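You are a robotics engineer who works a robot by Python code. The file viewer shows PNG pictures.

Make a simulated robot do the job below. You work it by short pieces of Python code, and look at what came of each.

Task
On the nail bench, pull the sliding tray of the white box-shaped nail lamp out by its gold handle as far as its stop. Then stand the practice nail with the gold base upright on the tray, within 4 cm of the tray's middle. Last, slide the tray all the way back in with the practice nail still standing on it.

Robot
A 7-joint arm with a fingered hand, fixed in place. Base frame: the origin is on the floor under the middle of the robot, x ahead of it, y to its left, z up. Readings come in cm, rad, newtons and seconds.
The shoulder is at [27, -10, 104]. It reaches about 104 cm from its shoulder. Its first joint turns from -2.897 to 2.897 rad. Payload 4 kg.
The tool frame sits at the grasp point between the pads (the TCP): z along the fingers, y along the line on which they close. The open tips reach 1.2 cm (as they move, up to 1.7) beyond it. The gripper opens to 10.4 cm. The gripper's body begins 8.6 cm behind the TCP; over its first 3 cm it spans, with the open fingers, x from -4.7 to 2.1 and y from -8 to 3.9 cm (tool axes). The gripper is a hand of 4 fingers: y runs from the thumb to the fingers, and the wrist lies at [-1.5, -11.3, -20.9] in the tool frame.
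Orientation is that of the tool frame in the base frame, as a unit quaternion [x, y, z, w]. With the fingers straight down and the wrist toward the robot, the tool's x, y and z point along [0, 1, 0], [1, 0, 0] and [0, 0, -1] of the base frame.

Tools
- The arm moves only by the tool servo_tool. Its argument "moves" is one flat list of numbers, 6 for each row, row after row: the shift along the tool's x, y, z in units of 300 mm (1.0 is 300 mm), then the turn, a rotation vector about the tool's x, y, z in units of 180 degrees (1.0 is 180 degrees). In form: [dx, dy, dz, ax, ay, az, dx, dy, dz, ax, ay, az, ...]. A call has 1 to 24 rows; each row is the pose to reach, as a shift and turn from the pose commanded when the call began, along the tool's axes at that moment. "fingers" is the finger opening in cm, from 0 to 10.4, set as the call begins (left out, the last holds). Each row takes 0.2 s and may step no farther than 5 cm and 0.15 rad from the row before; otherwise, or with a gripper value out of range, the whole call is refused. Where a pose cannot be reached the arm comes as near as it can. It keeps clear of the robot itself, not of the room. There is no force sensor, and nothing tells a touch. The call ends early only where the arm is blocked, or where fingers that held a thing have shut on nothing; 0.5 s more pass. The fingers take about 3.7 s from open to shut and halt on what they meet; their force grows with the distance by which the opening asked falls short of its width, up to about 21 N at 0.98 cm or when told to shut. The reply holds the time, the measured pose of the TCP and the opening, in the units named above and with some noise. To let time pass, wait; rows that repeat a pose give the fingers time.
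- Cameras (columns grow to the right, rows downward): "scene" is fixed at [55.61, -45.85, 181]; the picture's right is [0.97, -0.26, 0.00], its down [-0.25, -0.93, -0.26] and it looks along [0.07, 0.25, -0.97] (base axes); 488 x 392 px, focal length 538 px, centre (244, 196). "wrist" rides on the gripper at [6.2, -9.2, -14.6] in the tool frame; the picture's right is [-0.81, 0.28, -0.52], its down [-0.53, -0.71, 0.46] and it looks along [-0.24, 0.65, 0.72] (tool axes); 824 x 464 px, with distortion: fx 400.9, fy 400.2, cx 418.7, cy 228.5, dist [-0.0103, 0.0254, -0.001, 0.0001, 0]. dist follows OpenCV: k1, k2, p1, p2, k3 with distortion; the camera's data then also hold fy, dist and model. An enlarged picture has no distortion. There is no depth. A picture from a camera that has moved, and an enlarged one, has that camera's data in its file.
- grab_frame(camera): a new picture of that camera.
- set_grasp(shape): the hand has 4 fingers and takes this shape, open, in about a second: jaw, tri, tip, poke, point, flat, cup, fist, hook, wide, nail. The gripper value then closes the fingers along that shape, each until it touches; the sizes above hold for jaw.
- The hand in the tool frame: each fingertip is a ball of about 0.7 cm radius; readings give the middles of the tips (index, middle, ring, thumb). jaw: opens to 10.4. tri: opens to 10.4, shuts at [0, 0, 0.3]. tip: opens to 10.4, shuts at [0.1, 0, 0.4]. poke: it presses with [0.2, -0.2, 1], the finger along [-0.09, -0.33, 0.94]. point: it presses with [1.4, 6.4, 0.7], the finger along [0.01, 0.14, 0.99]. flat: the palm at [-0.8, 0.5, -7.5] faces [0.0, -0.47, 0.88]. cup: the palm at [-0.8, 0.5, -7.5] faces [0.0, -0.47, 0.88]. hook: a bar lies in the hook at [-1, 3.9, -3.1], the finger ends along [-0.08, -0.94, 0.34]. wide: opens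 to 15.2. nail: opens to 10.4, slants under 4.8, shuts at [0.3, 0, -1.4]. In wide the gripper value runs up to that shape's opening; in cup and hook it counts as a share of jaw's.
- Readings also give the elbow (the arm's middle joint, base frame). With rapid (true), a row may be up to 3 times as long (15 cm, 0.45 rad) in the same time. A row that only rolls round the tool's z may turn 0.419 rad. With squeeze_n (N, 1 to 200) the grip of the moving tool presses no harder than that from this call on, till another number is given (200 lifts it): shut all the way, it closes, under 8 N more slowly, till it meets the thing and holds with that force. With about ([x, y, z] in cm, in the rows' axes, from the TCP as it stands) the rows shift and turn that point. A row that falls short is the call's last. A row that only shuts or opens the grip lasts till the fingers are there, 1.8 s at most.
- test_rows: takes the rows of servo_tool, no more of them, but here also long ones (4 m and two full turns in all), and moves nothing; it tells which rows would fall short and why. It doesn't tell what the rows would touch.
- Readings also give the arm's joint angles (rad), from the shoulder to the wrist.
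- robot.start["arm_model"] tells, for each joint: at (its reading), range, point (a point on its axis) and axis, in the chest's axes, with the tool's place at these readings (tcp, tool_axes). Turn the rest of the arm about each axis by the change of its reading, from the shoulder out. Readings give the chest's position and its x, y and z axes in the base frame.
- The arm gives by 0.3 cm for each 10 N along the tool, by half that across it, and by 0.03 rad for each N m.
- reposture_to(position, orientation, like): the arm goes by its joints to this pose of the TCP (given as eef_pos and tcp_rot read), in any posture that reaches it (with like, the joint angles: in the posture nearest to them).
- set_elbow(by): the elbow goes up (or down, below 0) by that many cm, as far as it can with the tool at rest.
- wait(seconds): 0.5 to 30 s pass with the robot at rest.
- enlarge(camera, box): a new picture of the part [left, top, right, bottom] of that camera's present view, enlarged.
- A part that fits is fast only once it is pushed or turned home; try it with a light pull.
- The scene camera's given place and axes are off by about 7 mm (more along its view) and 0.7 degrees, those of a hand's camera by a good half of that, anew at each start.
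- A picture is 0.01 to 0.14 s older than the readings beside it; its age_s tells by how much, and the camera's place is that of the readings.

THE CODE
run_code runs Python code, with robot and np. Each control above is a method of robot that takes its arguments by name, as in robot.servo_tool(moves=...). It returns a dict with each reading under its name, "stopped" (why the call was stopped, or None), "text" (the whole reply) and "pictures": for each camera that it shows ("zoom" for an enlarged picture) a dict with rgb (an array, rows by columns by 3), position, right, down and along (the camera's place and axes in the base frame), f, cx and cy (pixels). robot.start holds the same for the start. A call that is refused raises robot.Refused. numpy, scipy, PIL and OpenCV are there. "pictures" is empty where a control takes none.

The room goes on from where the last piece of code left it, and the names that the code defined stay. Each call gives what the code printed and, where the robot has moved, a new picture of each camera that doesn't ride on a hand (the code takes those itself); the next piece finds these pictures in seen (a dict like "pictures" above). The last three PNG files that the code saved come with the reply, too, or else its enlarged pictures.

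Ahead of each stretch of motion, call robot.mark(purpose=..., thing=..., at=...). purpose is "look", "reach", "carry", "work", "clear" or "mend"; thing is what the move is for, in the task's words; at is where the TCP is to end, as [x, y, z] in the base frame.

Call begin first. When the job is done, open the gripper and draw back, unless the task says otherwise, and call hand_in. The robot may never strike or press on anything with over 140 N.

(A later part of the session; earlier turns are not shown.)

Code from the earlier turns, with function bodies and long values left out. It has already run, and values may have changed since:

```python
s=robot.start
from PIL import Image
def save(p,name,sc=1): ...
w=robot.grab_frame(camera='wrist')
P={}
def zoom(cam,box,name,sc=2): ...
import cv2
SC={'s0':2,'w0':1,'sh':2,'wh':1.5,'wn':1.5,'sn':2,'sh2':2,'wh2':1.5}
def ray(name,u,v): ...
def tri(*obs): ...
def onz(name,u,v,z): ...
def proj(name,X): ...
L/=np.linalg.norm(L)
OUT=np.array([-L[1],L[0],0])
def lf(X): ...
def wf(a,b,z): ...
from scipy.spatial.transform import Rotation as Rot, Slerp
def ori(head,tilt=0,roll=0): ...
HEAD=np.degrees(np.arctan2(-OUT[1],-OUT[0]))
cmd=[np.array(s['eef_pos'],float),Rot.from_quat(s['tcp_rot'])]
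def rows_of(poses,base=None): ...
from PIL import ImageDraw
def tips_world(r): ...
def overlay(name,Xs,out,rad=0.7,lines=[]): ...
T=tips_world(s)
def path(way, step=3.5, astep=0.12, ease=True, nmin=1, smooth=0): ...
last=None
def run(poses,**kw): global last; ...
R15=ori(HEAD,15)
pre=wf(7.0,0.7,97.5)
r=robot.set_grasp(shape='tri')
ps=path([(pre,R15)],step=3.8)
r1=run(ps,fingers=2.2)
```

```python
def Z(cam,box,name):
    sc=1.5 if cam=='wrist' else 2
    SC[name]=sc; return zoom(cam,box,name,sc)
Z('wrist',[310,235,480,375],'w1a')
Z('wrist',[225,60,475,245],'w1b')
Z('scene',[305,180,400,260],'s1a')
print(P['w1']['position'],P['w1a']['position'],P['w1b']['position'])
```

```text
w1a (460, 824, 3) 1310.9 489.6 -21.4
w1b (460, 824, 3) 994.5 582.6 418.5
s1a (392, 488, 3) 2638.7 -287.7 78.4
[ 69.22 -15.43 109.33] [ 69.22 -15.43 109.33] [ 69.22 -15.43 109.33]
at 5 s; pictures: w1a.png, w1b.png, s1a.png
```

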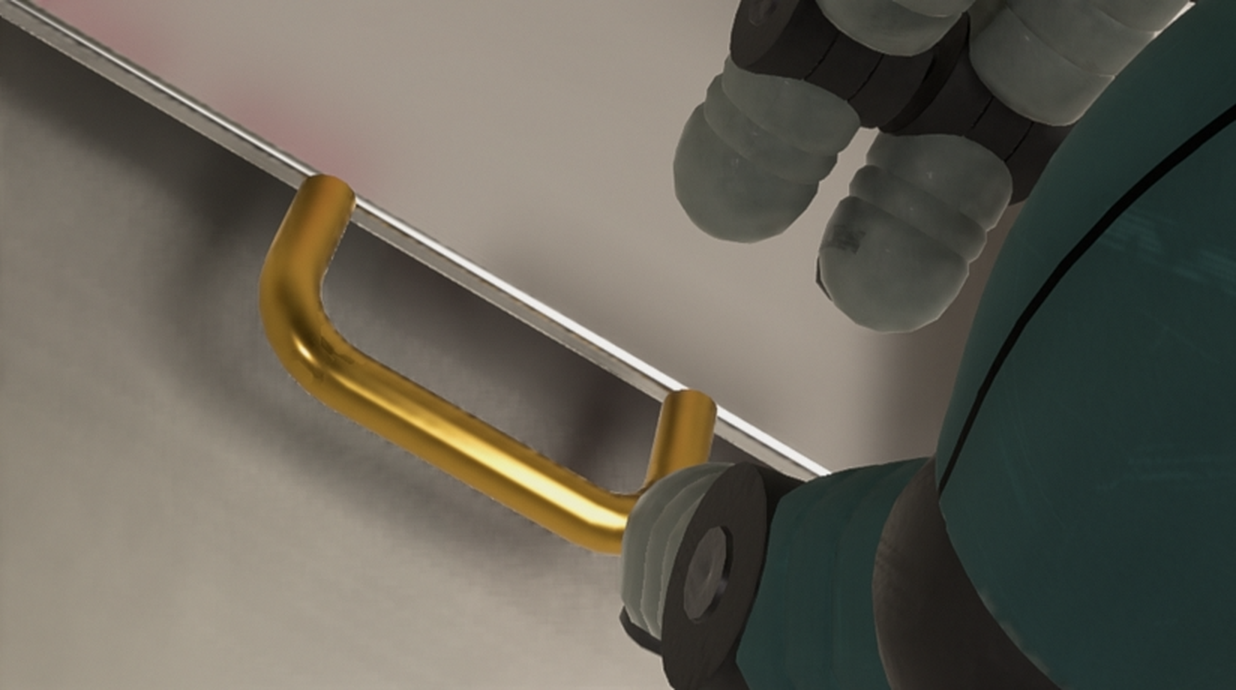

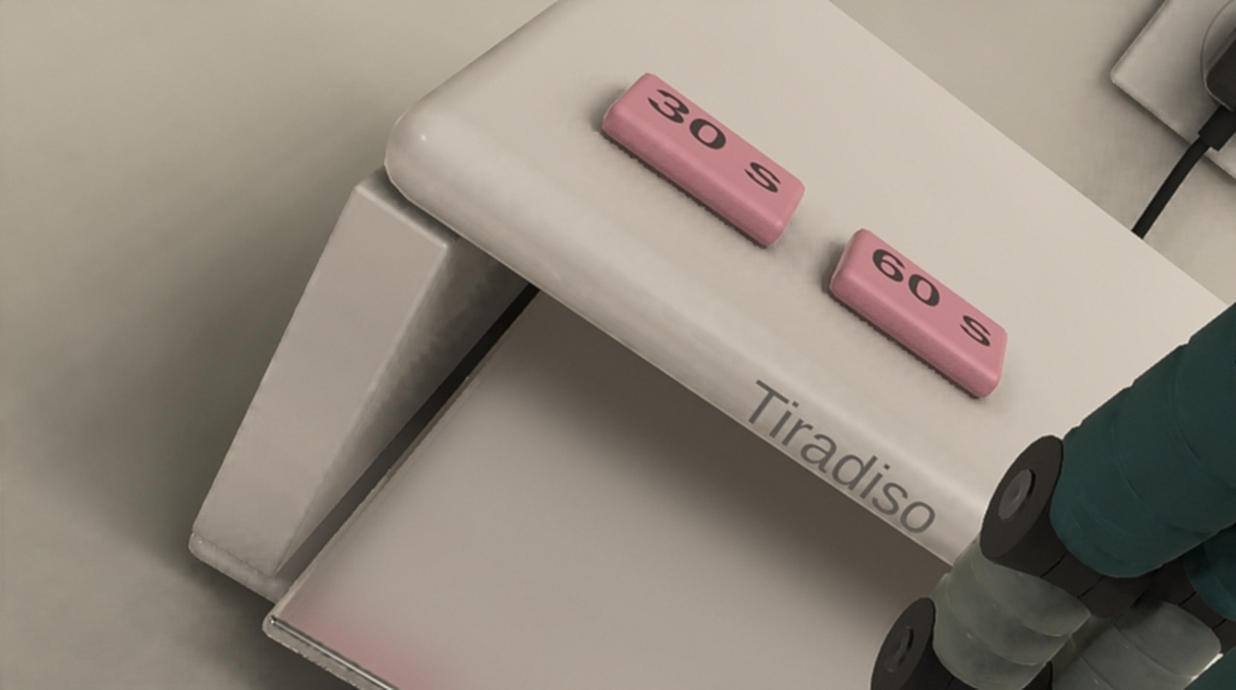

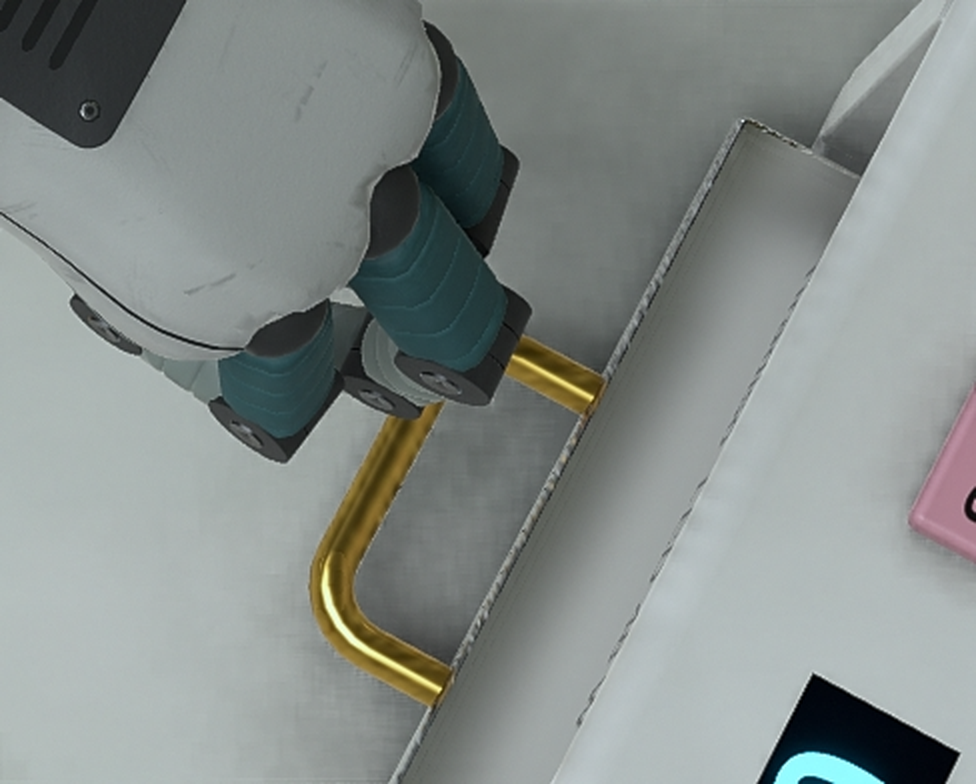

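```python
from scipy.optimize import least_squares
import copy
RAW={}
def camR(p): 
    M=np.stack([p['right'],p['down'],p['along']],1); return Rot.from_matrix(M).as_matrix()
def norm_uv(name,u,v):
    p=P[name]; sc=SC.get(name,1); u/=sc; v/=sc
    if p.get('dist') is not None:
        K=np.array([[p['f'],0,p['cx']],[0,p.get('fy',p['f']),p['cy']],[0,0,1]])
        return cv2.undistortPoints(np.array([[[u,v]]],float),K,np.array(p['dist']))[0,0]
    return np.array([(u-p['cx'])/p['f'],(v-p['cy'])/p['f']])
def raw(name):
    if name not in RAW: RAW[name]=(np.array(P[name]['position'],float),camR(P[name]))
    return RAW[name]
CAL=np.zeros(12)
def corr(name,c):
    o,M=raw(name); k=c[:6] if name[0]=='w' else c[6:12]
    return o+M@k[:3], M@Rot.from_rotvec(k[3:]).as_matrix()
def apply_cal():
    for n in P:
        o,M=corr(n,CAL); P[n]=dict(P[n]); P[n].update(position=o,right=M[:,0],down=M[:,1],along=M[:,2])
F={
'legL':[('sh2',629,266),('wh2',508,170),('w1a',327,196)],
'legR':[('sh2',428,655),('wh2',671,537),('w1a',691,407)],
'FL':[('s1a',745,121),('wl',324,526),('w1b',270,620)],
'FR':[('sh',262,636),('wr',445,333)],
'0_30':[('sh',787,160),('wl',968,243),('w1b',706,135)],
's_30':[('sh',764,195),('wl',996,306),('w1b',764,177)],
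'0_60':[('sh',714,306),('w1b',921,291)],
's_60':[('sh',691,342),('w1b',976,330)],
'wto':[('wl',586,133),('w1b',358,186)],
'wti':[('wl',627,215),('w1b',447,243)],
'T':[('wl',803,461),('w1b',771,391)],
'tc':[('s0',637,162),('w0',254,87)],
'tc2':[('w0',520,109),('w1',434,22)],
'b1':[('sn',480,142),('wn',452,180)],
'b2':[('sn',246,291),('wn',440,457)],
'b3':[('sn',441,597),('wn',768,540)],
}
T0=tips_world(s); T1=tips_world(r1)
KN=[('wt0',338,265,T0[0],8),('wt0',538,402,T0[1],6),('wt0',765,500,T0[2],8),('w1a',745,170,T1[0],4),('w1a',893,257,T1[1],4),('st0',600,603,T0[2],15)]
def ba():
    global CAL
    for n in P: raw(n)
    keys=list(F); X0=np.array([tri(*F[k])[0] for k in keys])
    obs=[(i,n,norm_uv(n,u,v),np.hypot(2.0/(P[n]['f']*SC.get(n,1)),0.0007)) for i,k in enumerate(keys) for n,u,v in F[k]]
    kn=[(n,norm_uv(n,u,v),X,sg/(P[n]['f']*SC.get(n,1))) for n,u,v,X,sg in KN]
    names=set([o[1] for o in obs]+[k[0] for k in kn])
    sig=np.array([.4]*3+[np.radians(.4)]*3+[.7,.7,1.0]+[np.radians(.7)]*3)
    def res(x):
        c=x[:12]; X=x[12:].reshape(-1,3); C={n:corr(n,c) for n in names}; r=list(c/sig)
        for i,n,uv,sg in obs:
            q=C[n][1].T@(X[i]-C[n][0]); r+=list((q[:2]/q[2]-uv)/sg)
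        for n,uv,Y,sg in kn:
            q=C[n][1].T@(Y-C[n][0]); r+=list((q[:2]/q[2]-uv)/sg)
        return np.array(r)
    sol=least_squares(res,np.r_[CAL,X0.ravel()],loss='soft_l1',f_scale=2,x_scale='jac')
    CAL=sol.x[:12]; apply_cal()
    cov=np.linalg.inv(sol.jac.T@sol.jac); sd=np.sqrt(np.diag(cov))
    print('cal',CAL[:3],np.degrees(CAL[3:6]),CAL[6:9],np.degrees(CAL[9:]),'rms',np.sqrt(np.mean(sol.fun**2)),'max',np.abs(sol.fun).max())
    print('known res',sol.fun[-2*len(kn):])
    return {k:(sol.x[12+3*i:15+3*i],sd[12+3*i:15+3*i]) for i,k in enumerate(keys)}
B=ba()
for k,(X,sd) in B.items(): print(k,X,lf(X),sd)
```

```text
cal [-0.29 -0.19  0.48] [ 0.15 -0.58  0.38] [-0.43 -0.3   0.38] [0.35 0.26 0.05] rms 0.5051382622827213 max 2.442022570371583
known res [-0.61  0.86 -0.53  0.77  1.39  1.38 -0.06 -2.44  0.16 -0.55 -0.58 -0.17]
legL [ 80.97 -31.18  89.79] [ 0.42  3.81 89.79] [0.1  0.16 0.14]
legR [ 76.79 -35.41  89.77] [ 0.41 -2.14 89.77] [0.07 0.15 0.12]
FL [ 85.14 -27.07  89.9 ] [ 0.34  9.66 89.9 ] [0.14 0.17 0.17]
FR [ 72.68 -39.59  89.75] [ 0.4  -8.   89.75] [0.11 0.15 0.17]
0_30 [ 87.74 -32.08  99.29] [-5.03  7.93 99.29] [0.12 0.17 0.12]
s_30 [ 86.83 -32.8   99.33] [-4.89  6.77 99.33] [0.11 0.17 0.11]
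0_60 [ 84.61 -35.23  99.25] [-5.02  3.49 99.25] [0.1  0.17 0.11]
s_60 [ 83.71 -35.97  99.3 ] [-4.9   2.33 99.3 ] [0.09 0.17 0.11]
wto [ 87.44 -26.62  97.13] [-0.97 11.6  97.13] [0.21 0.18 0.16]
wti [ 86.47 -27.71  97.1 ] [-1.05 10.14 97.1 ] [0.18 0.18 0.15]
T [ 82.66 -31.2   98.22] [-0.8   4.98 98.22] [0.11 0.17 0.12]
tc [81.96 -2.83 87.86] [19.65 24.66 87.86] [0.41 0.34 0.65]
tc2 [125.99 -45.68  87.26] [-41.79  25.16  87.26] [2.   1.06 0.87]
b1 [ 66.58 -33.45  88.68] [ 9.05 -7.92 88.68] [0.11 0.14 0.18]
b2 [ 63.07 -34.52  88.76] [ 10.8  -11.16  88.76] [0.11 0.14 0.2 ]
b3 [ 64.43 -39.    88.69] [  6.68 -13.38  88.69] [0.1  0.14 0.19]
at 5 s; pictures: none, as the robot has not moved
```

```python
FL,FR=B['FL'][0],B['FR'][0]
O=(B['legL'][0]+B['legR'][0])/2
L=FL-FR; L[2]=0; L/=np.linalg.norm(L); OUT=np.array([-L[1],L[0],0])
print(O,np.degrees(np.arctan2(L[1],L[0])))
ZH=89.8
print('tray corners on one plane',lf(onz('s1a',745,121,ZH)),lf(onz('sh',262,636,ZH)))
for uv in [(385,285),(343,372),(300,460)]: print('bar s',lf(onz('sh2',*uv,ZH)))
for uv in [(370,400),(460,452),(560,510)]: print('bar w1',lf(onz('w1a',*uv,ZH)))
for uv in [(400,280),(440,375),(480,470)]: print('bar w0',lf(onz('wh2',*uv,ZH)))
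for uv in [(637,162),(275,780),(975,330)]: print('table',lf(onz('s0',*uv,87.7)))
def tool(r,X): return Rot.from_quat(r['tcp_rot']).inv().apply(X-np.array(r['eef_pos']))
def on_tool_x(r,name,u,v,x):
    o,d=ray(name,u,v); R=Rot.from_quat(r['tcp_rot']).inv(); o=tool(r,o); d=R.apply(d); return o+d*(x-o[0])/d[0]
for x in [1.7,2.0]:
    print('index PIP',on_tool_x(r1,'w1b',1018,493,x),'DIP',on_tool_x(r1,'w1b',899,648,x))
for x in [-1.8,-2.0]:
    print('middle PIP',on_tool_x(r1,'s1a',442,380,x),'DIP',on_tool_x(r1,'s1a',378,397,x),'MCP',on_tool_x(r1,'s1a',415,205,-1))
print('ring PIP',on_tool_x(r1,'s1a',245,430,-4))
print(lf(B['T'][0]),lf(B['wto'][0]),lf(B['wti'][0]))
print('now',lf(r1['eef_pos']),[lf(t) for t in T1])
```

```text
[ 78.88 -33.3   89.78] 45.13953153761827
tray corners on one plane [-0.08  8.86 89.8 ] [-0.04 -8.85 89.8 ]
bar s [ 2.75  1.17 89.8 ]
bar s [ 2.7  -0.16 89.8 ]
bar s [ 2.65 -1.5  89.8 ]
bar w1 [ 2.71  1.41 89.8 ]
bar w1 [ 2.73  0.07 89.8 ]
bar w1 [ 2.77 -1.45 89.8 ]
bar w0 [ 2.65  1.44 89.8 ]
bar w0 [ 2.68 -0.06 89.8 ]
bar w0 [ 2.71 -1.54 89.8 ]
table [19.3  23.81 87.7 ]
table [ 19.3  -39.99  87.7 ]
table [-15.26  24.14  87.7 ]
index PIP [ 1.7   3.86 -2.96] DIP [ 1.7   2.64 -0.91]
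index PIP [ 2.    3.01 -3.69] DIP [ 2.    1.88 -1.79]
middle PIP [-1.8   4.56 -3.7 ] DIP [-1.8   3.34 -1.43] MCP [-1.    4.01 -8.52]
middle PIP [-2.    4.7  -4.37] DIP [-2.    3.49 -2.12] MCP [-1.    4.01 -8.52]
ring PIP [-4.    2.41 -4.42]
[-1.2   4.15 98.22] [-1.36 10.77 97.13] [-1.43  9.31 97.1 ]
now [ 6.75 -0.07 97.75] [array([ 4.86,  0.83, 97.88]), array([ 4.85, -0.96, 97.84]), array([  8.83,  -2.6 , 102.8 ]), array([ 8.58, -0.1 , 96.99])]
at 5 s; pictures: none, as the robot has not moved
```

```python
robot.mark(purpose='reach',thing='gold handle of the tray',at=[float(x) for x in wf(3.05,0,89.9)])
ps=path([(wf(4.0,-0.05,93.0),R15),(wf(3.15,-0.05,91.2),R15),(wf(3.05,-0.05,89.88),R15)],step=1.6,smooth=0.3)
print([lf(p) for p,_ in ps])
r2=run(ps)
print([lf(t) for t in tips_world(r2)])
def G(name):
    P[name]=robot.grab_frame(camera='wrist' if name[0]=='w' else 'scene')['pictures']['wrist' if name[0]=='w' else 'scene']; SC[name]=1.5 if name[0]=='w' else 2
    RAW.pop(name,None); apply_cal(); save(P[name],name+'.png',SC[name])
def Z(cam,box,name):
    sc=1.5 if cam=='wrist' else 2
    SC[name]=sc; zoom(cam,box,name,sc); RAW.pop(name,None); apply_cal()
G('w2'); Z('wrist',[330,225,500,375],'w2a'); Z('scene',[305,185,400,270],'s2a')
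```

```text
[array([ 6.16, -0.14, 96.77]), array([ 5.56, -0.11, 95.72]), array([ 4.84, -0.08, 94.47]), array([ 4.09, -0.05, 93.16]), array([ 3.46, -0.05, 91.86]), array([ 3.11, -0.05, 90.72]), array([ 3.05, -0.05, 89.88])]
7 rows t 7.3 pos [76.61, -31.12, 89.92] lamp [ 3.14 -0.06 89.92] err(a,b,z) [ 0.09 -0.01  0.04] rot err deg [-0.03  0.2   0.02] open 2.33 
 tips [[0.89, 1.86, 0.37], [-0.9, 1.86, 0.4], [-2.51, -0.7, -5.43], [-0.03, -1.96, 0.26]] 
 q [2.653, -0.618, 2.218, 2.356, 0.035, -0.417, 0.614] elbow [52.02, -0.18, 137.17]
[array([ 1.26,  0.84, 90.05]), array([ 1.24, -0.95, 90.01]), array([ 5.22, -2.6 , 94.97]), array([ 4.97, -0.09, 89.16])]
w2a (460, 824, 3) 1224.1 423.3 10.7
s2a (392, 488, 3) 2483.5 -256.4 50.7
at 7 s; pictures: scene, w2.png, w2a.png, s2a.png
```

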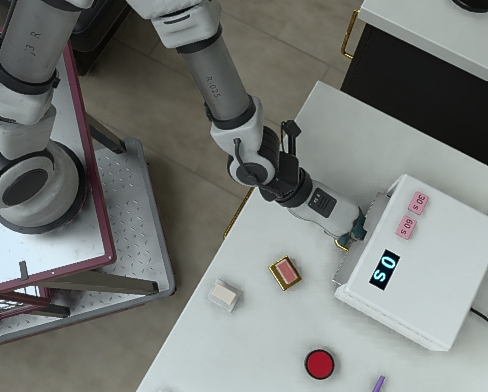

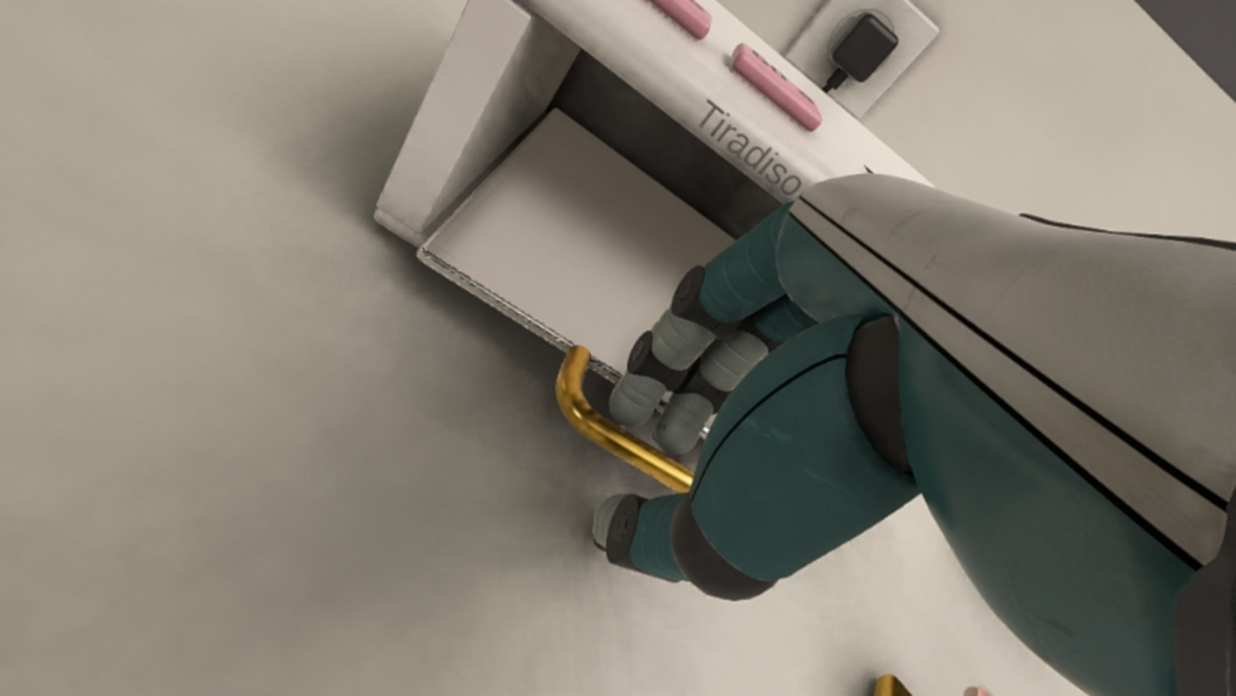

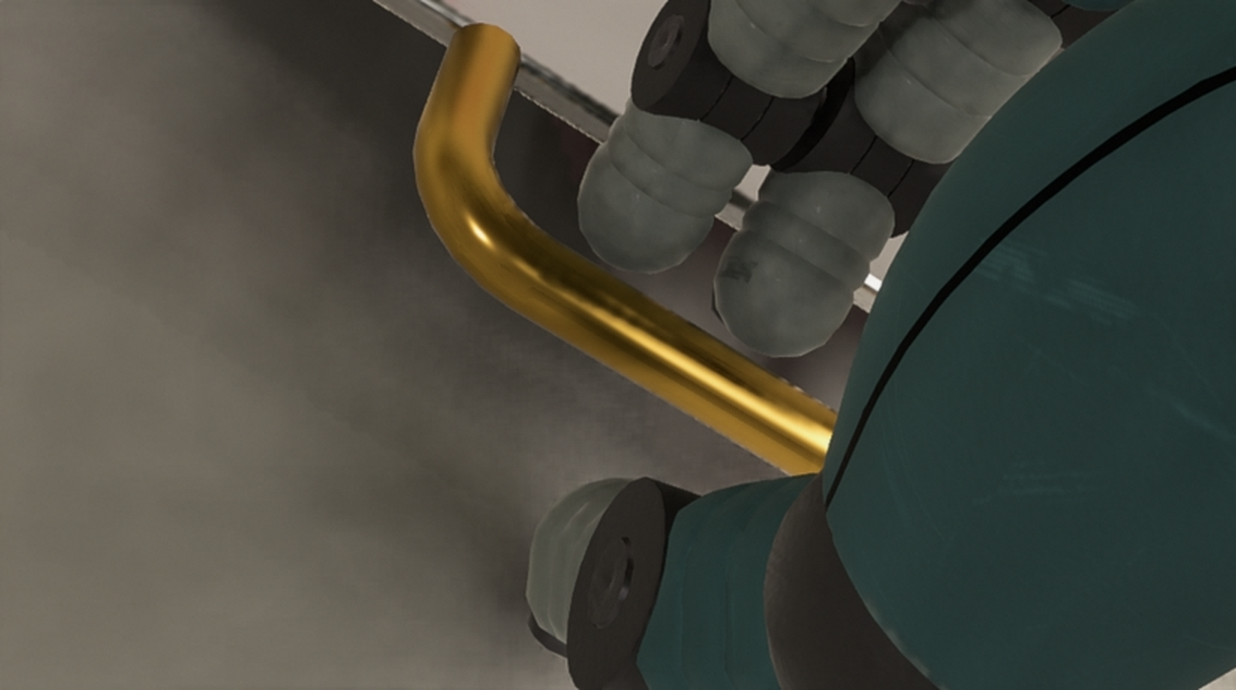

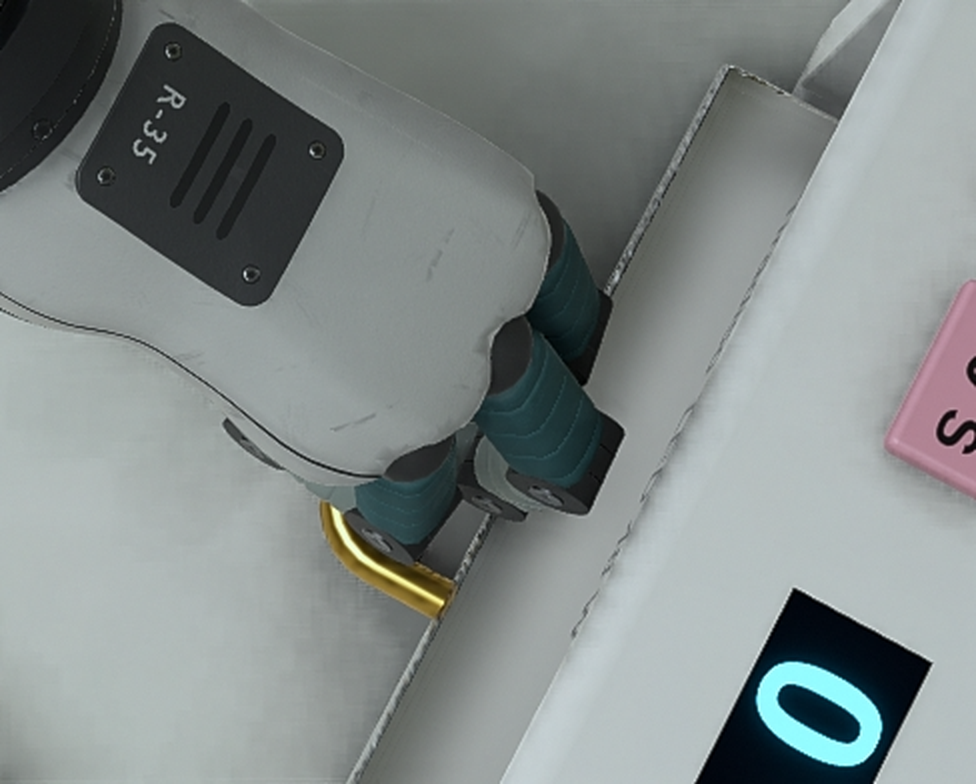

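```python
Z('wrist',[235,20,545,195],'w2b')
print('legL',lf(onz('w2a',487,46,ZH)),'bar',lf(onz('w2a',650,350,ZH)))
print('FL',lf(onz('w2',421,250,ZH)),'RL',lf(onz('w2',556,108,ZH)),'rear',lf(onz('w2',720,227,ZH)))
F['legL'].append(('w2a',487,46)); F['FL'].append(('w2',421,250)); F['T'].append(('w2',713,110))
B=ba()
for k,(X,sd) in B.items(): print(k,X,lf(X),sd)
def hp(d,tilt,b=-0.05,dz=0):
    # TCP pose with the bar (pulled out by d) between the tips
    R=ori(np.degrees(np.arctan2(-OUT[1],-OUT[0])),tilt)
    return wf(2.7+d,b,ZH+dz)-R.apply([0,0,0.12]),R
def tilt_of(d): return float(np.interp(d,[0.3,2,11,17],[15,15,2,-5]))
print(robot.test_rows(moves=rows_of([hp(d,tilt_of(d)) for d in np.arange(1,17.1,1)]))['text'])
print(robot.test_rows(moves=rows_of([hp(d,max(0,15-1.5*d)) for d in np.arange(1,17.1,1)]))['text'])
```

```text
w2b (460, 824, 3) 1052.5 487.4 547.9
legL [-0.14  2.94 89.8 ] bar [ 2.64  0.35 89.8 ]
FL [-0.28  8.78 89.8 ] RL [-17.68   8.8   89.8 ] rear [-17.7  -2.5  89.8]
cal [-0.32 -0.2   0.52] [ 0.1  -0.5   0.35] [-0.41 -0.32  0.29] [0.32 0.26 0.11] rms 0.6182622620746446 max 2.346596691308582
known res [-0.59  0.82 -0.49  0.75  1.45  1.4  -0.03 -2.35  0.22 -0.41 -0.64 -0.22]
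legL [ 80.99 -31.23  89.83] [-0.03  2.95 89.83] [0.09 0.15 0.12]
legR [ 76.8  -35.47  89.73] [-0.06 -3.01 89.73] [0.07 0.14 0.11]
FL [ 85.15 -27.14  89.88] [-0.1   8.79 89.88] [0.14 0.16 0.15]
FR [ 72.68 -39.65  89.76] [-0.09 -8.88 89.76] [0.11 0.14 0.17]
0_30 [ 87.79 -32.14  99.25] [-5.5   7.1  99.25] [0.11 0.17 0.11]
s_30 [ 86.87 -32.87  99.29] [-5.36  5.94 99.29] [0.11 0.17 0.1 ]
0_60 [ 84.65 -35.29  99.21] [-5.49  2.65 99.21] [0.09 0.17 0.1 ]
s_60 [ 83.74 -36.03  99.26] [-5.37  1.49 99.26] [0.09 0.17 0.1 ]
wto [ 87.51 -26.69  97.06] [-1.46 10.77 97.06] [0.2  0.18 0.15]
wti [ 86.53 -27.78  97.04] [-1.53  9.31 97.04] [0.17 0.18 0.14]
T [ 82.75 -31.32  98.1 ] [-1.34  4.13 98.1 ] [0.1  0.16 0.1 ]
tc [82.01 -2.87 87.8 ] [19.24 23.77 87.8 ] [0.41 0.33 0.64]
tc2 [126.15 -45.86  87.15] [-42.37  24.44  87.15] [2.01 1.06 0.86]
b1 [ 66.58 -33.5   88.69] [ 8.57 -8.82 88.69] [0.11 0.12 0.18]
b2 [ 63.06 -34.57  88.78] [ 10.31 -12.07  88.78] [0.11 0.12 0.19]
b3 [ 64.42 -39.05  88.71] [  6.19 -14.28  88.71] [0.1  0.12 0.18]
every row is in reach
fingertips at the last pose, as now bent (base frame): [[66.7, -20.0, 89.5], [65.4, -21.3, 89.5], [62.9, -21.0, 95.5], [63.4, -18.1, 89.9]]
would fall short: row 16, 17 (row 16: joint 4 at its end (1 is at the shoulder); short by 0.7 cm and 0.0 rad; no clear posture reaches the last pose from here; it does with the tool turned by [0.192, 0.192, 0.0] rad about the base axes)
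fingertips at the last pose, as now bent (base frame): [[66.7, -20.0, 89.6], [65.4, -21.3, 89.6], [62.5, -20.7, 95.5], [63.4, -18.1, 89.7]]
at 7 s; pictures: scene, w2b.png
```

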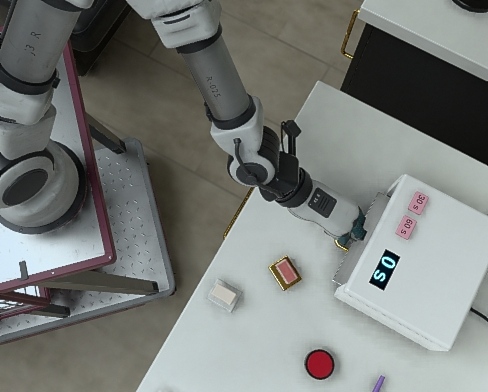

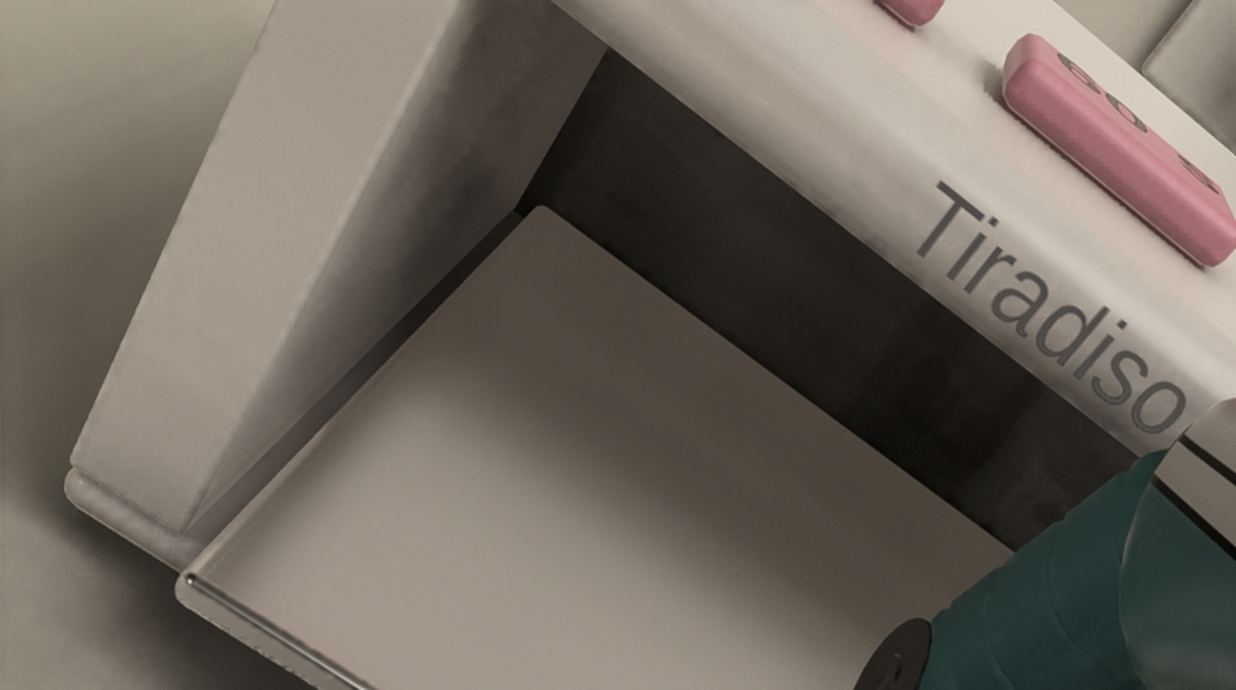

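```python
def rect(name,z,a0,a1,b0,b1,res=0.04):
    # top view on the plane z: columns = -b, rows = a (out, downward)
    p=P[name]; A,Bb=np.meshgrid(np.arange(a0,a1,res),np.arange(b1,b0,-res),indexing='ij')
    X=O[None,None]+A[...,None]*OUT+Bb[...,None]*L; X[...,2]=z
    r=X-p['position']; zc=r@p['along']
    u=p['cx']+p['f']*(r@p['right'])/zc-0.5; v=p['cy']+p['f']*(r@p['down'])/zc-0.5
    return cv2.remap(np.asarray(p['rgb']).astype(np.uint8),u.astype(np.float32),v.astype(np.float32),cv2.INTER_CUBIC)
def top(name,z,out,a0=-10,a1=20,b0=-18,b1=14,res=0.035):
    im=Image.fromarray(rect(name,z,a0,a1,b0,b1,res)); d=ImageDraw.Draw(im)
    for a in range(int(a0),int(a1)+1): y=(a-a0)/res; d.line([0,y,12,y],fill=(255,0,0)); d.text((14,y-5),str(a),fill=(255,0,0))
    for b in range(int(b0),int(b1)+1): x=(b1-b)/res; d.line([x,0,x,10],fill=(255,0,0)); d.text((x-5,12),str(b),fill=(255,0,0))
    im.save(out)
def lamp_shift():
    P['stmp']=robot.enlarge(camera='scene',box=[350,180,450,300])['pictures']['zoom']; RAW.pop('stmp',None); apply_cal()
    a=cv2.cvtColor(rect('sh',99.1,-7,-3,-8,9,0.02),cv2.COLOR_RGB2GRAY); b=cv2.cvtColor(rect('stmp',99.1,-10,0,-10,11,0.02),cv2.COLOR_RGB2GRAY)
    m=cv2.matchTemplate(b,a,cv2.TM_CCOEFF_NORMED); _,v,_,loc=cv2.minMaxLoc(m)
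    return np.array([loc[1]*0.02-3,2-loc[0]*0.02,v])
print('lamp',lamp_shift())
robot.mark(purpose='reach',thing='gold handle of the tray',at=[float(x) for x in cmd[0]])
r3=run([(cmd[0],cmd[1])],fingers=0,squeeze_n=14)
if 0.3<r3['opening']<1.3:
    robot.mark(purpose='work',thing='sliding tray of the nail lamp',at=[float(x) for x in hp(10,tilt_of(10))[0]])
    r4=run([hp(d,tilt_of(d)) for d in [0.8,1.6,2.6,3.7,4.8,5.9,7,8,8.8,9.5,10]])
    print('lamp',lamp_shift())
G('w3'); Z('scene',[255,150,420,310],'s3'); top('s3',ZH,'s3top.png')
```

```text
lamp [0. 0. 1.]
1 rows t 9.2 pos [76.6, -31.11, 89.97] lamp [ 3.16 -0.06 89.97] err(a,b,z) [ 0.11 -0.01  0.09] rot err deg [-0.03  0.2   0.02] open 0.74 
 tips [[0.82, 1.12, 0.32], [-0.92, 1.17, 0.15], [-2.5, -0.79, -6.08], [0.04, -0.41, 0.19]] 
 q [2.651, -0.616, 2.218, 2.356, 0.037, -0.415, 0.613] elbow [51.76, -0.11, 137.26]
11 rows t 11.8 pos [69.7, -24.27, 90.25] lamp [12.87 -0.08 90.25] err(a,b,z) [ 0.17 -0.03  0.33] rot err deg [-0.2   0.1  -0.04] open 0.87 
 tips [[0.9, 1.13, 0.42], [-0.89, 1.29, 0.19], [-2.54, -0.55, -6.18], [-0.02, -0.51, 0.2]] 
 q [2.438, -0.464, 2.112, 2.485, 0.0, -0.204, 0.63] elbow [44.98, 0.95, 141.07]
lamp [0. 0. 1.]
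s3 (392, 488, 3) 1319.3 14.9 112.7
at 12 s; pictures: scene, w3.png, s3.png, s3top.png
```

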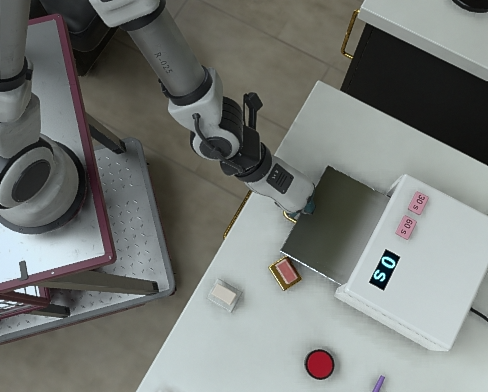

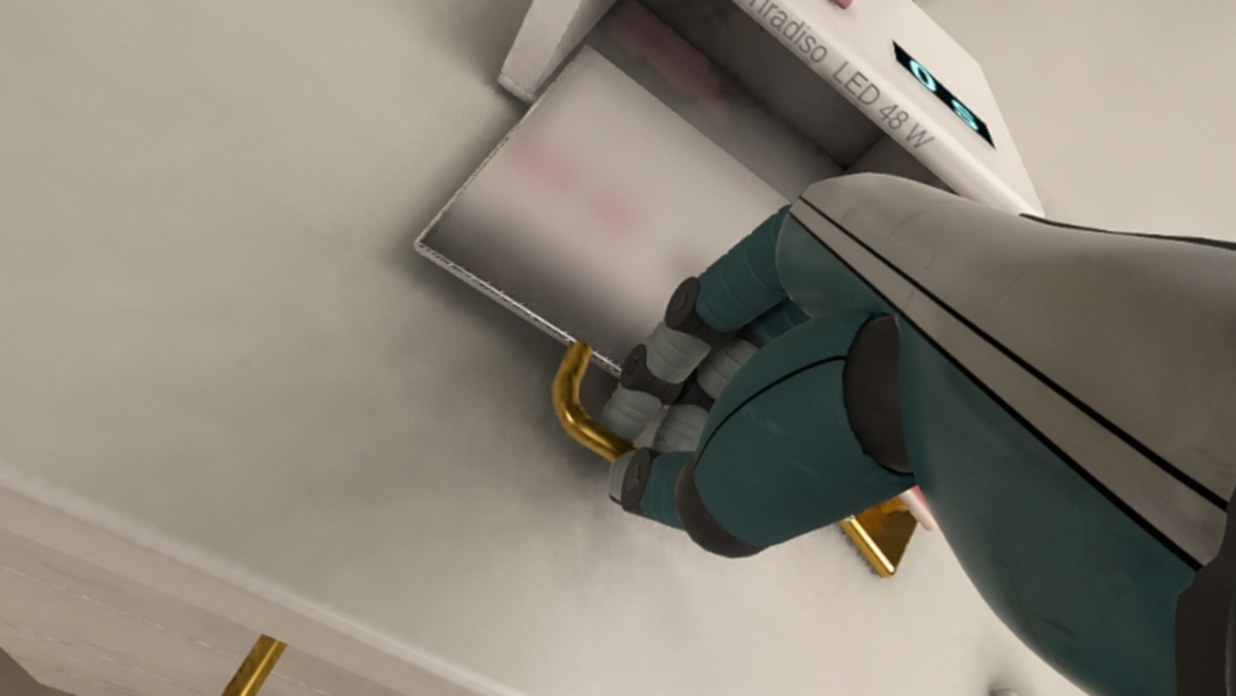

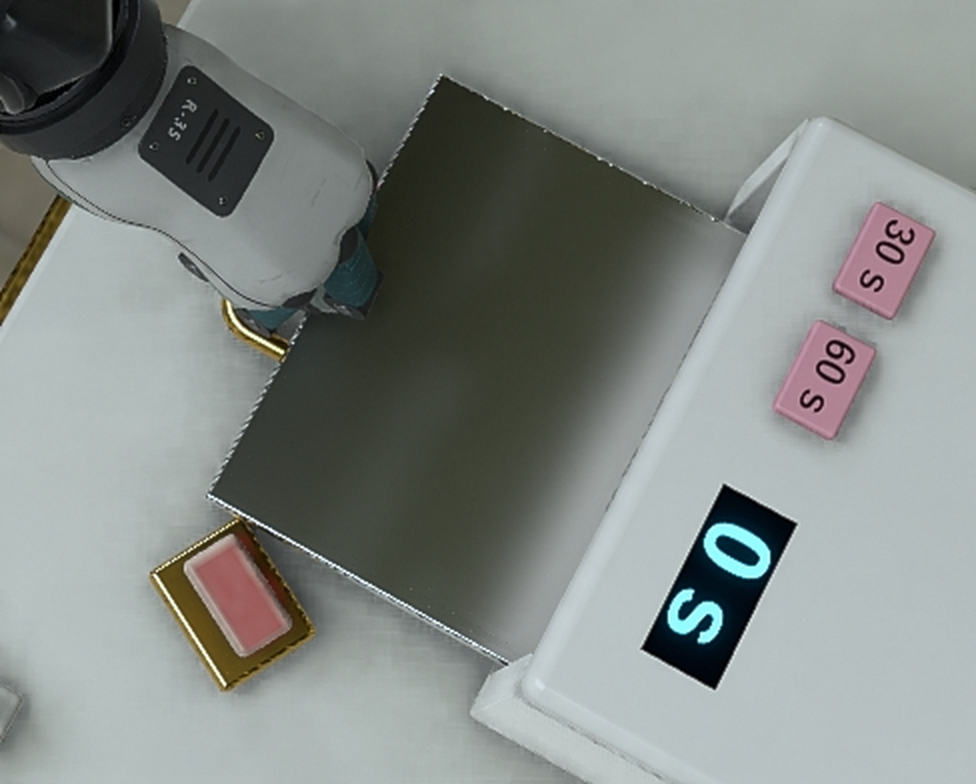

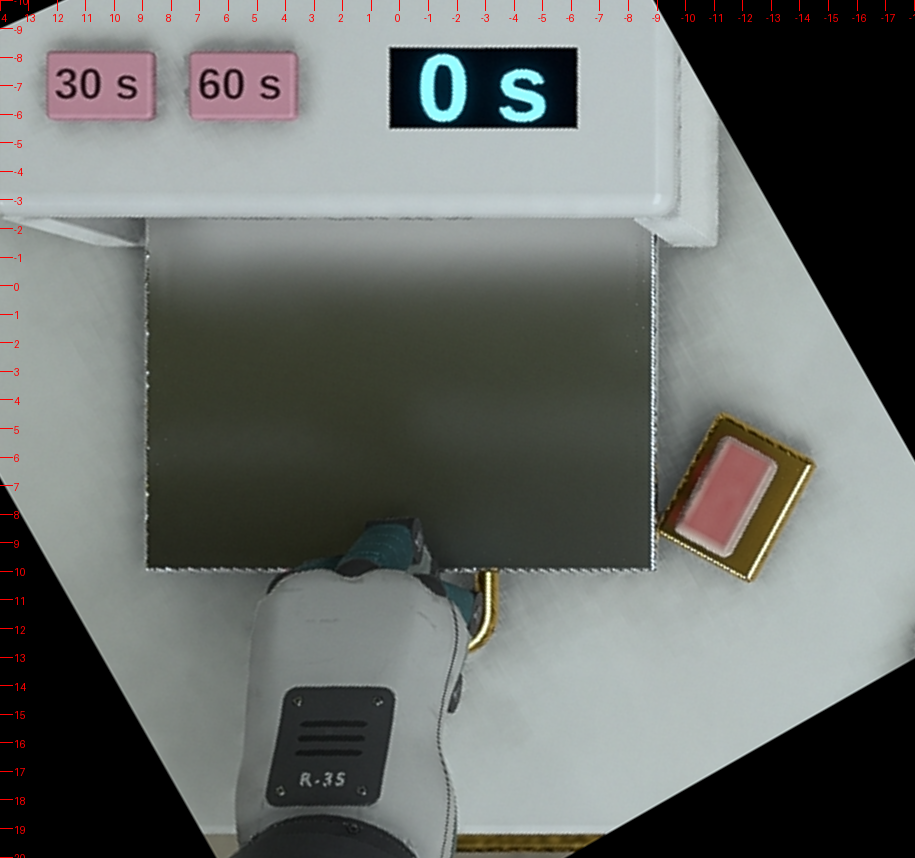

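```python
def tray_pos(a0,a1):
    c=proj('s0',wf((a0+a1)/2,-6.5,ZH))/2
    P['stmp']=robot.enlarge(camera='scene',box=[int(c[0]-40),int(c[1]-32),int(c[0]+40),int(c[1]+32)])['pictures']['zoom']; RAW.pop('stmp',None); apply_cal()
    g=rect('stmp',ZH,a0,a1,-8.2,-5.5,0.02).astype(float).mean(2).mean(1)
    ref=np.median(g[-25:]); idx=np.where(np.abs(g-ref)>28)[0]
    return a0+0.02*idx[-1]
base=lf(r4['eef_pos'])[0]-tray_pos(7,12); print('hand minus tray',base)
robot.mark(purpose='work',thing='sliding tray of the nail lamp',at=[float(x) for x in hp(13.5,0)[0]])
d=10.0
for k in range(3):
    r5=run([hp(d+x,tilt_of(d+x),dz=-0.25 if k or x>0.6 else -0.12) for x in [0.55,1.1,1.5]]); d+=1.5
    tp=tray_pos(d-4,d+2); ls=lamp_shift(); lag=lf(r5['eef_pos'])[0]-tp-base
    print('d',d,'tray',tp,'lag',lag,'lamp',ls)
    if lag>0.25 or abs(ls[0])>0.1 or r5['stopped'] or d-tp>0.35: break
G('w4'); Z('scene',[240,140,420,310],'s4'); top('s4',ZH,'s4top.png')
```

```text
hand minus tray 2.794253812980136
3 rows t 12.7 pos [68.56, -23.13, 89.94] lamp [14.49 -0.07 89.94] err(a,b,z) [ 0.28 -0.02  0.27] rot err deg [-0.33  0.02 -0.04] open 0.57 
 tips [[0.9, 1.13, 0.42], [-0.84, 1.2, 0.31], [-2.5, -0.55, -6.48], [0.05, -0.55, 0.18]] 
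 q [2.417, -0.445, 2.108, 2.503, 0.002, -0.176, 0.632] elbow [44.43, 0.67, 141.41]
d 11.5 tray 11.58 lag 0.11219868043127867 lamp [0.22 0.02 0.99]
s4 (392, 488, 3) 1241.7 45.7 129.1
at 13 s; pictures: scene, w4.png, s4.png, s4top.png
```

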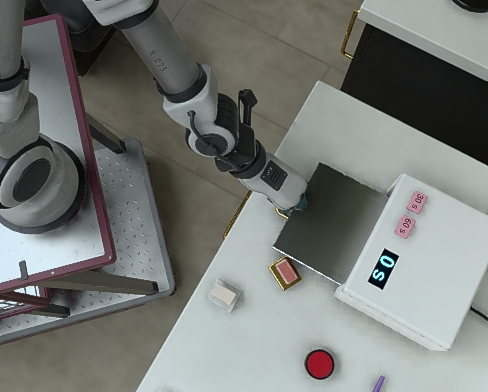

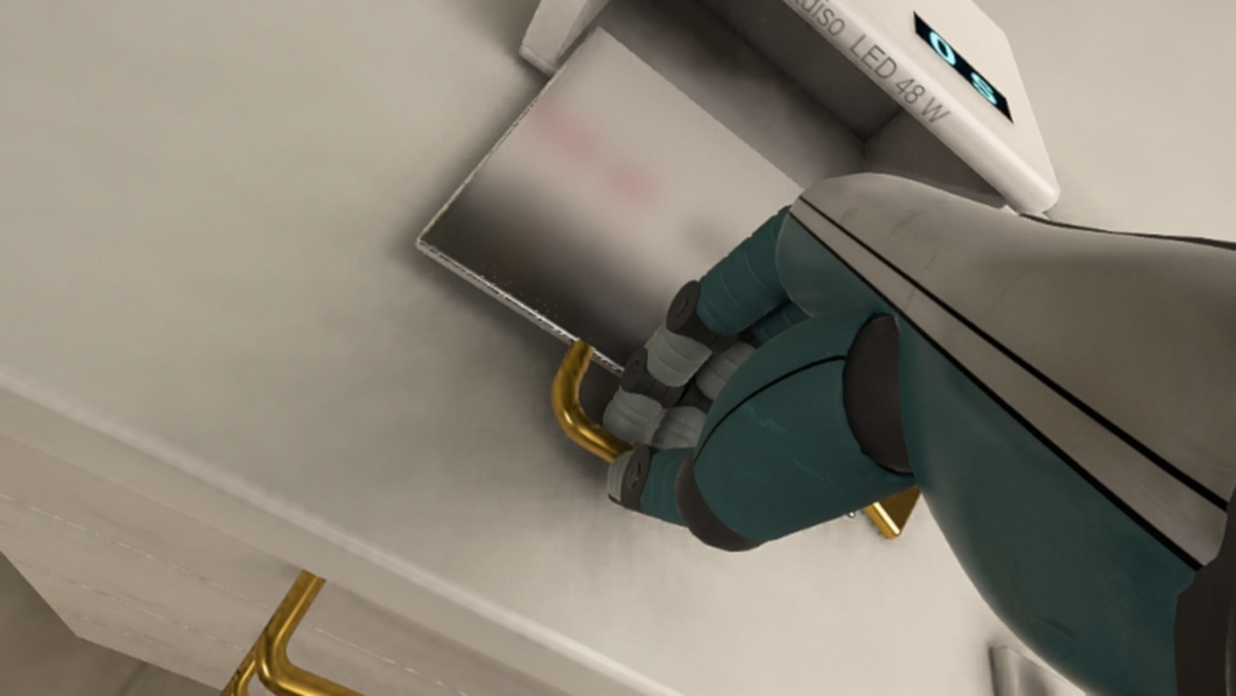

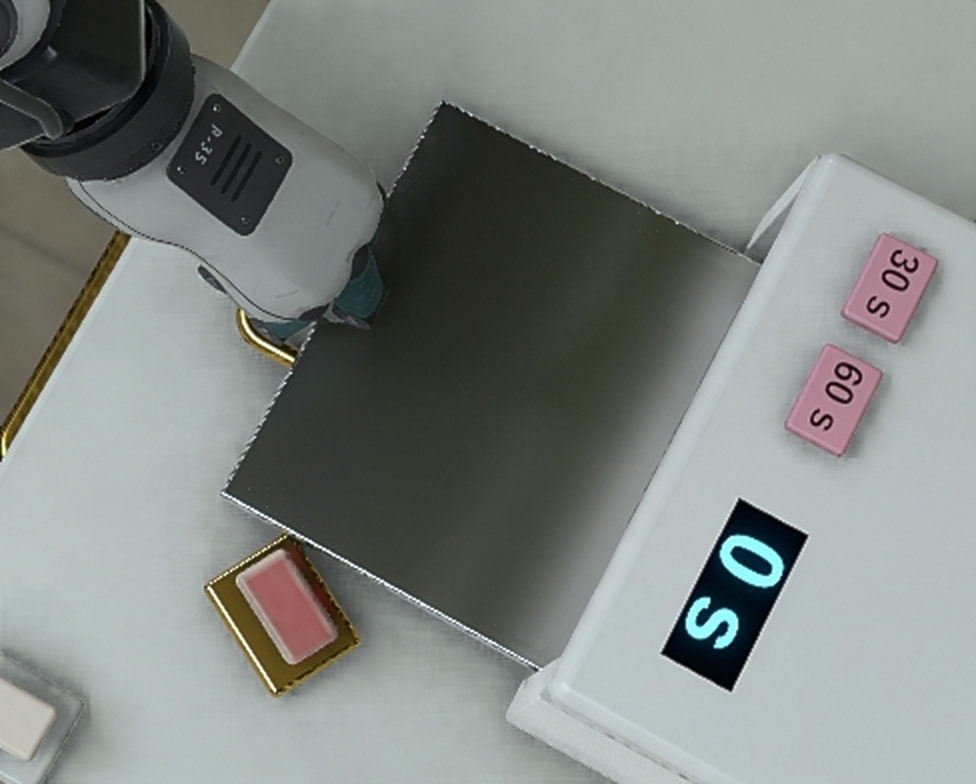

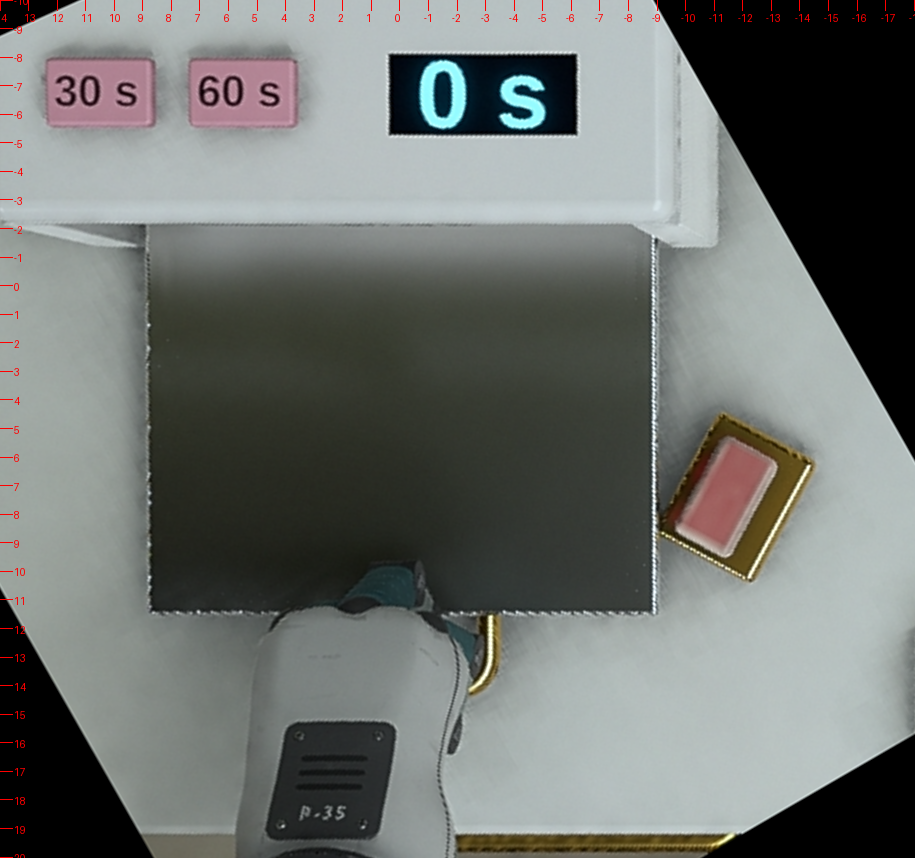

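```python
def foot_shift():
    c=proj('s0',wf(-1.5,-10.5,89))/2
    P['stmp']=robot.enlarge(camera='scene',box=[int(c[0]-50),int(c[1]-40),int(c[0]+50),int(c[1]+40)])['pictures']['zoom']; RAW.pop('stmp',None); apply_cal()
    a=cv2.cvtColor(rect('sh',89,-2.3,-0.5,-11.6,-10.0,0.02),cv2.COLOR_RGB2GRAY); b=cv2.cvtColor(rect('stmp',89,-4.3,1.5,-12.2,-9.4,0.02),cv2.COLOR_RGB2GRAY)
    m=cv2.matchTemplate(b,a,cv2.TM_CCOEFF_NORMED); _,v,_,loc=cv2.minMaxLoc(m)
    return np.array([loc[1]*0.02-2,0.6-loc[0]*0.02,v])
print('foot',foot_shift())
robot.mark(purpose='work',thing='sliding tray of the nail lamp',at=[float(x) for x in hp(14.5,0)[0]])
for k in range(2):
    r5=run([hp(d+x,tilt_of(d+x),dz=0.0) for x in [0.55,1.1,1.5]]); d+=1.5
    tp=tray_pos(d-4,d+2); ls=lamp_shift(); lag=lf(r5['eef_pos'])[0]-tp-base
    print('d',d,'tray',tp,'lag',lag,'lamp',ls,'foot',foot_shift())
    if lag>0.3 or abs(ls[0])>0.1 or r5['stopped'] or d-tp>0.3: break
G('w4'); Z('scene',[240,140,420,310],'s4'); top('s4',ZH,'s4top.png')
```

```text
foot [0.02 0.   0.98]
3 rows t 13.8 pos [67.54, -22.2, 90.18] lamp [15.87 -0.14 90.18] err(a,b,z) [ 0.17 -0.09  0.26] rot err deg [-0.1  -0.27 -0.04] open 0.58 
 tips [[0.9, 1.13, 0.42], [-0.93, 1.35, 0.39], [-2.5, -0.55, -6.48], [0.1, -0.4, 0.22]] 
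 q [2.372, -0.421, 2.08, 2.513, 0.007, -0.129, 0.627] elbow [43.11, 0.75, 141.69]
d 13.0 tray 12.92 lag 0.15120779542942486 lamp [0.1  0.02 0.99] foot [0.   0.   0.97]
s4 (392, 488, 3) 1241.7 45.7 129.1
at 14 s; pictures: scene, w4.png, s4.png, s4top.png
```

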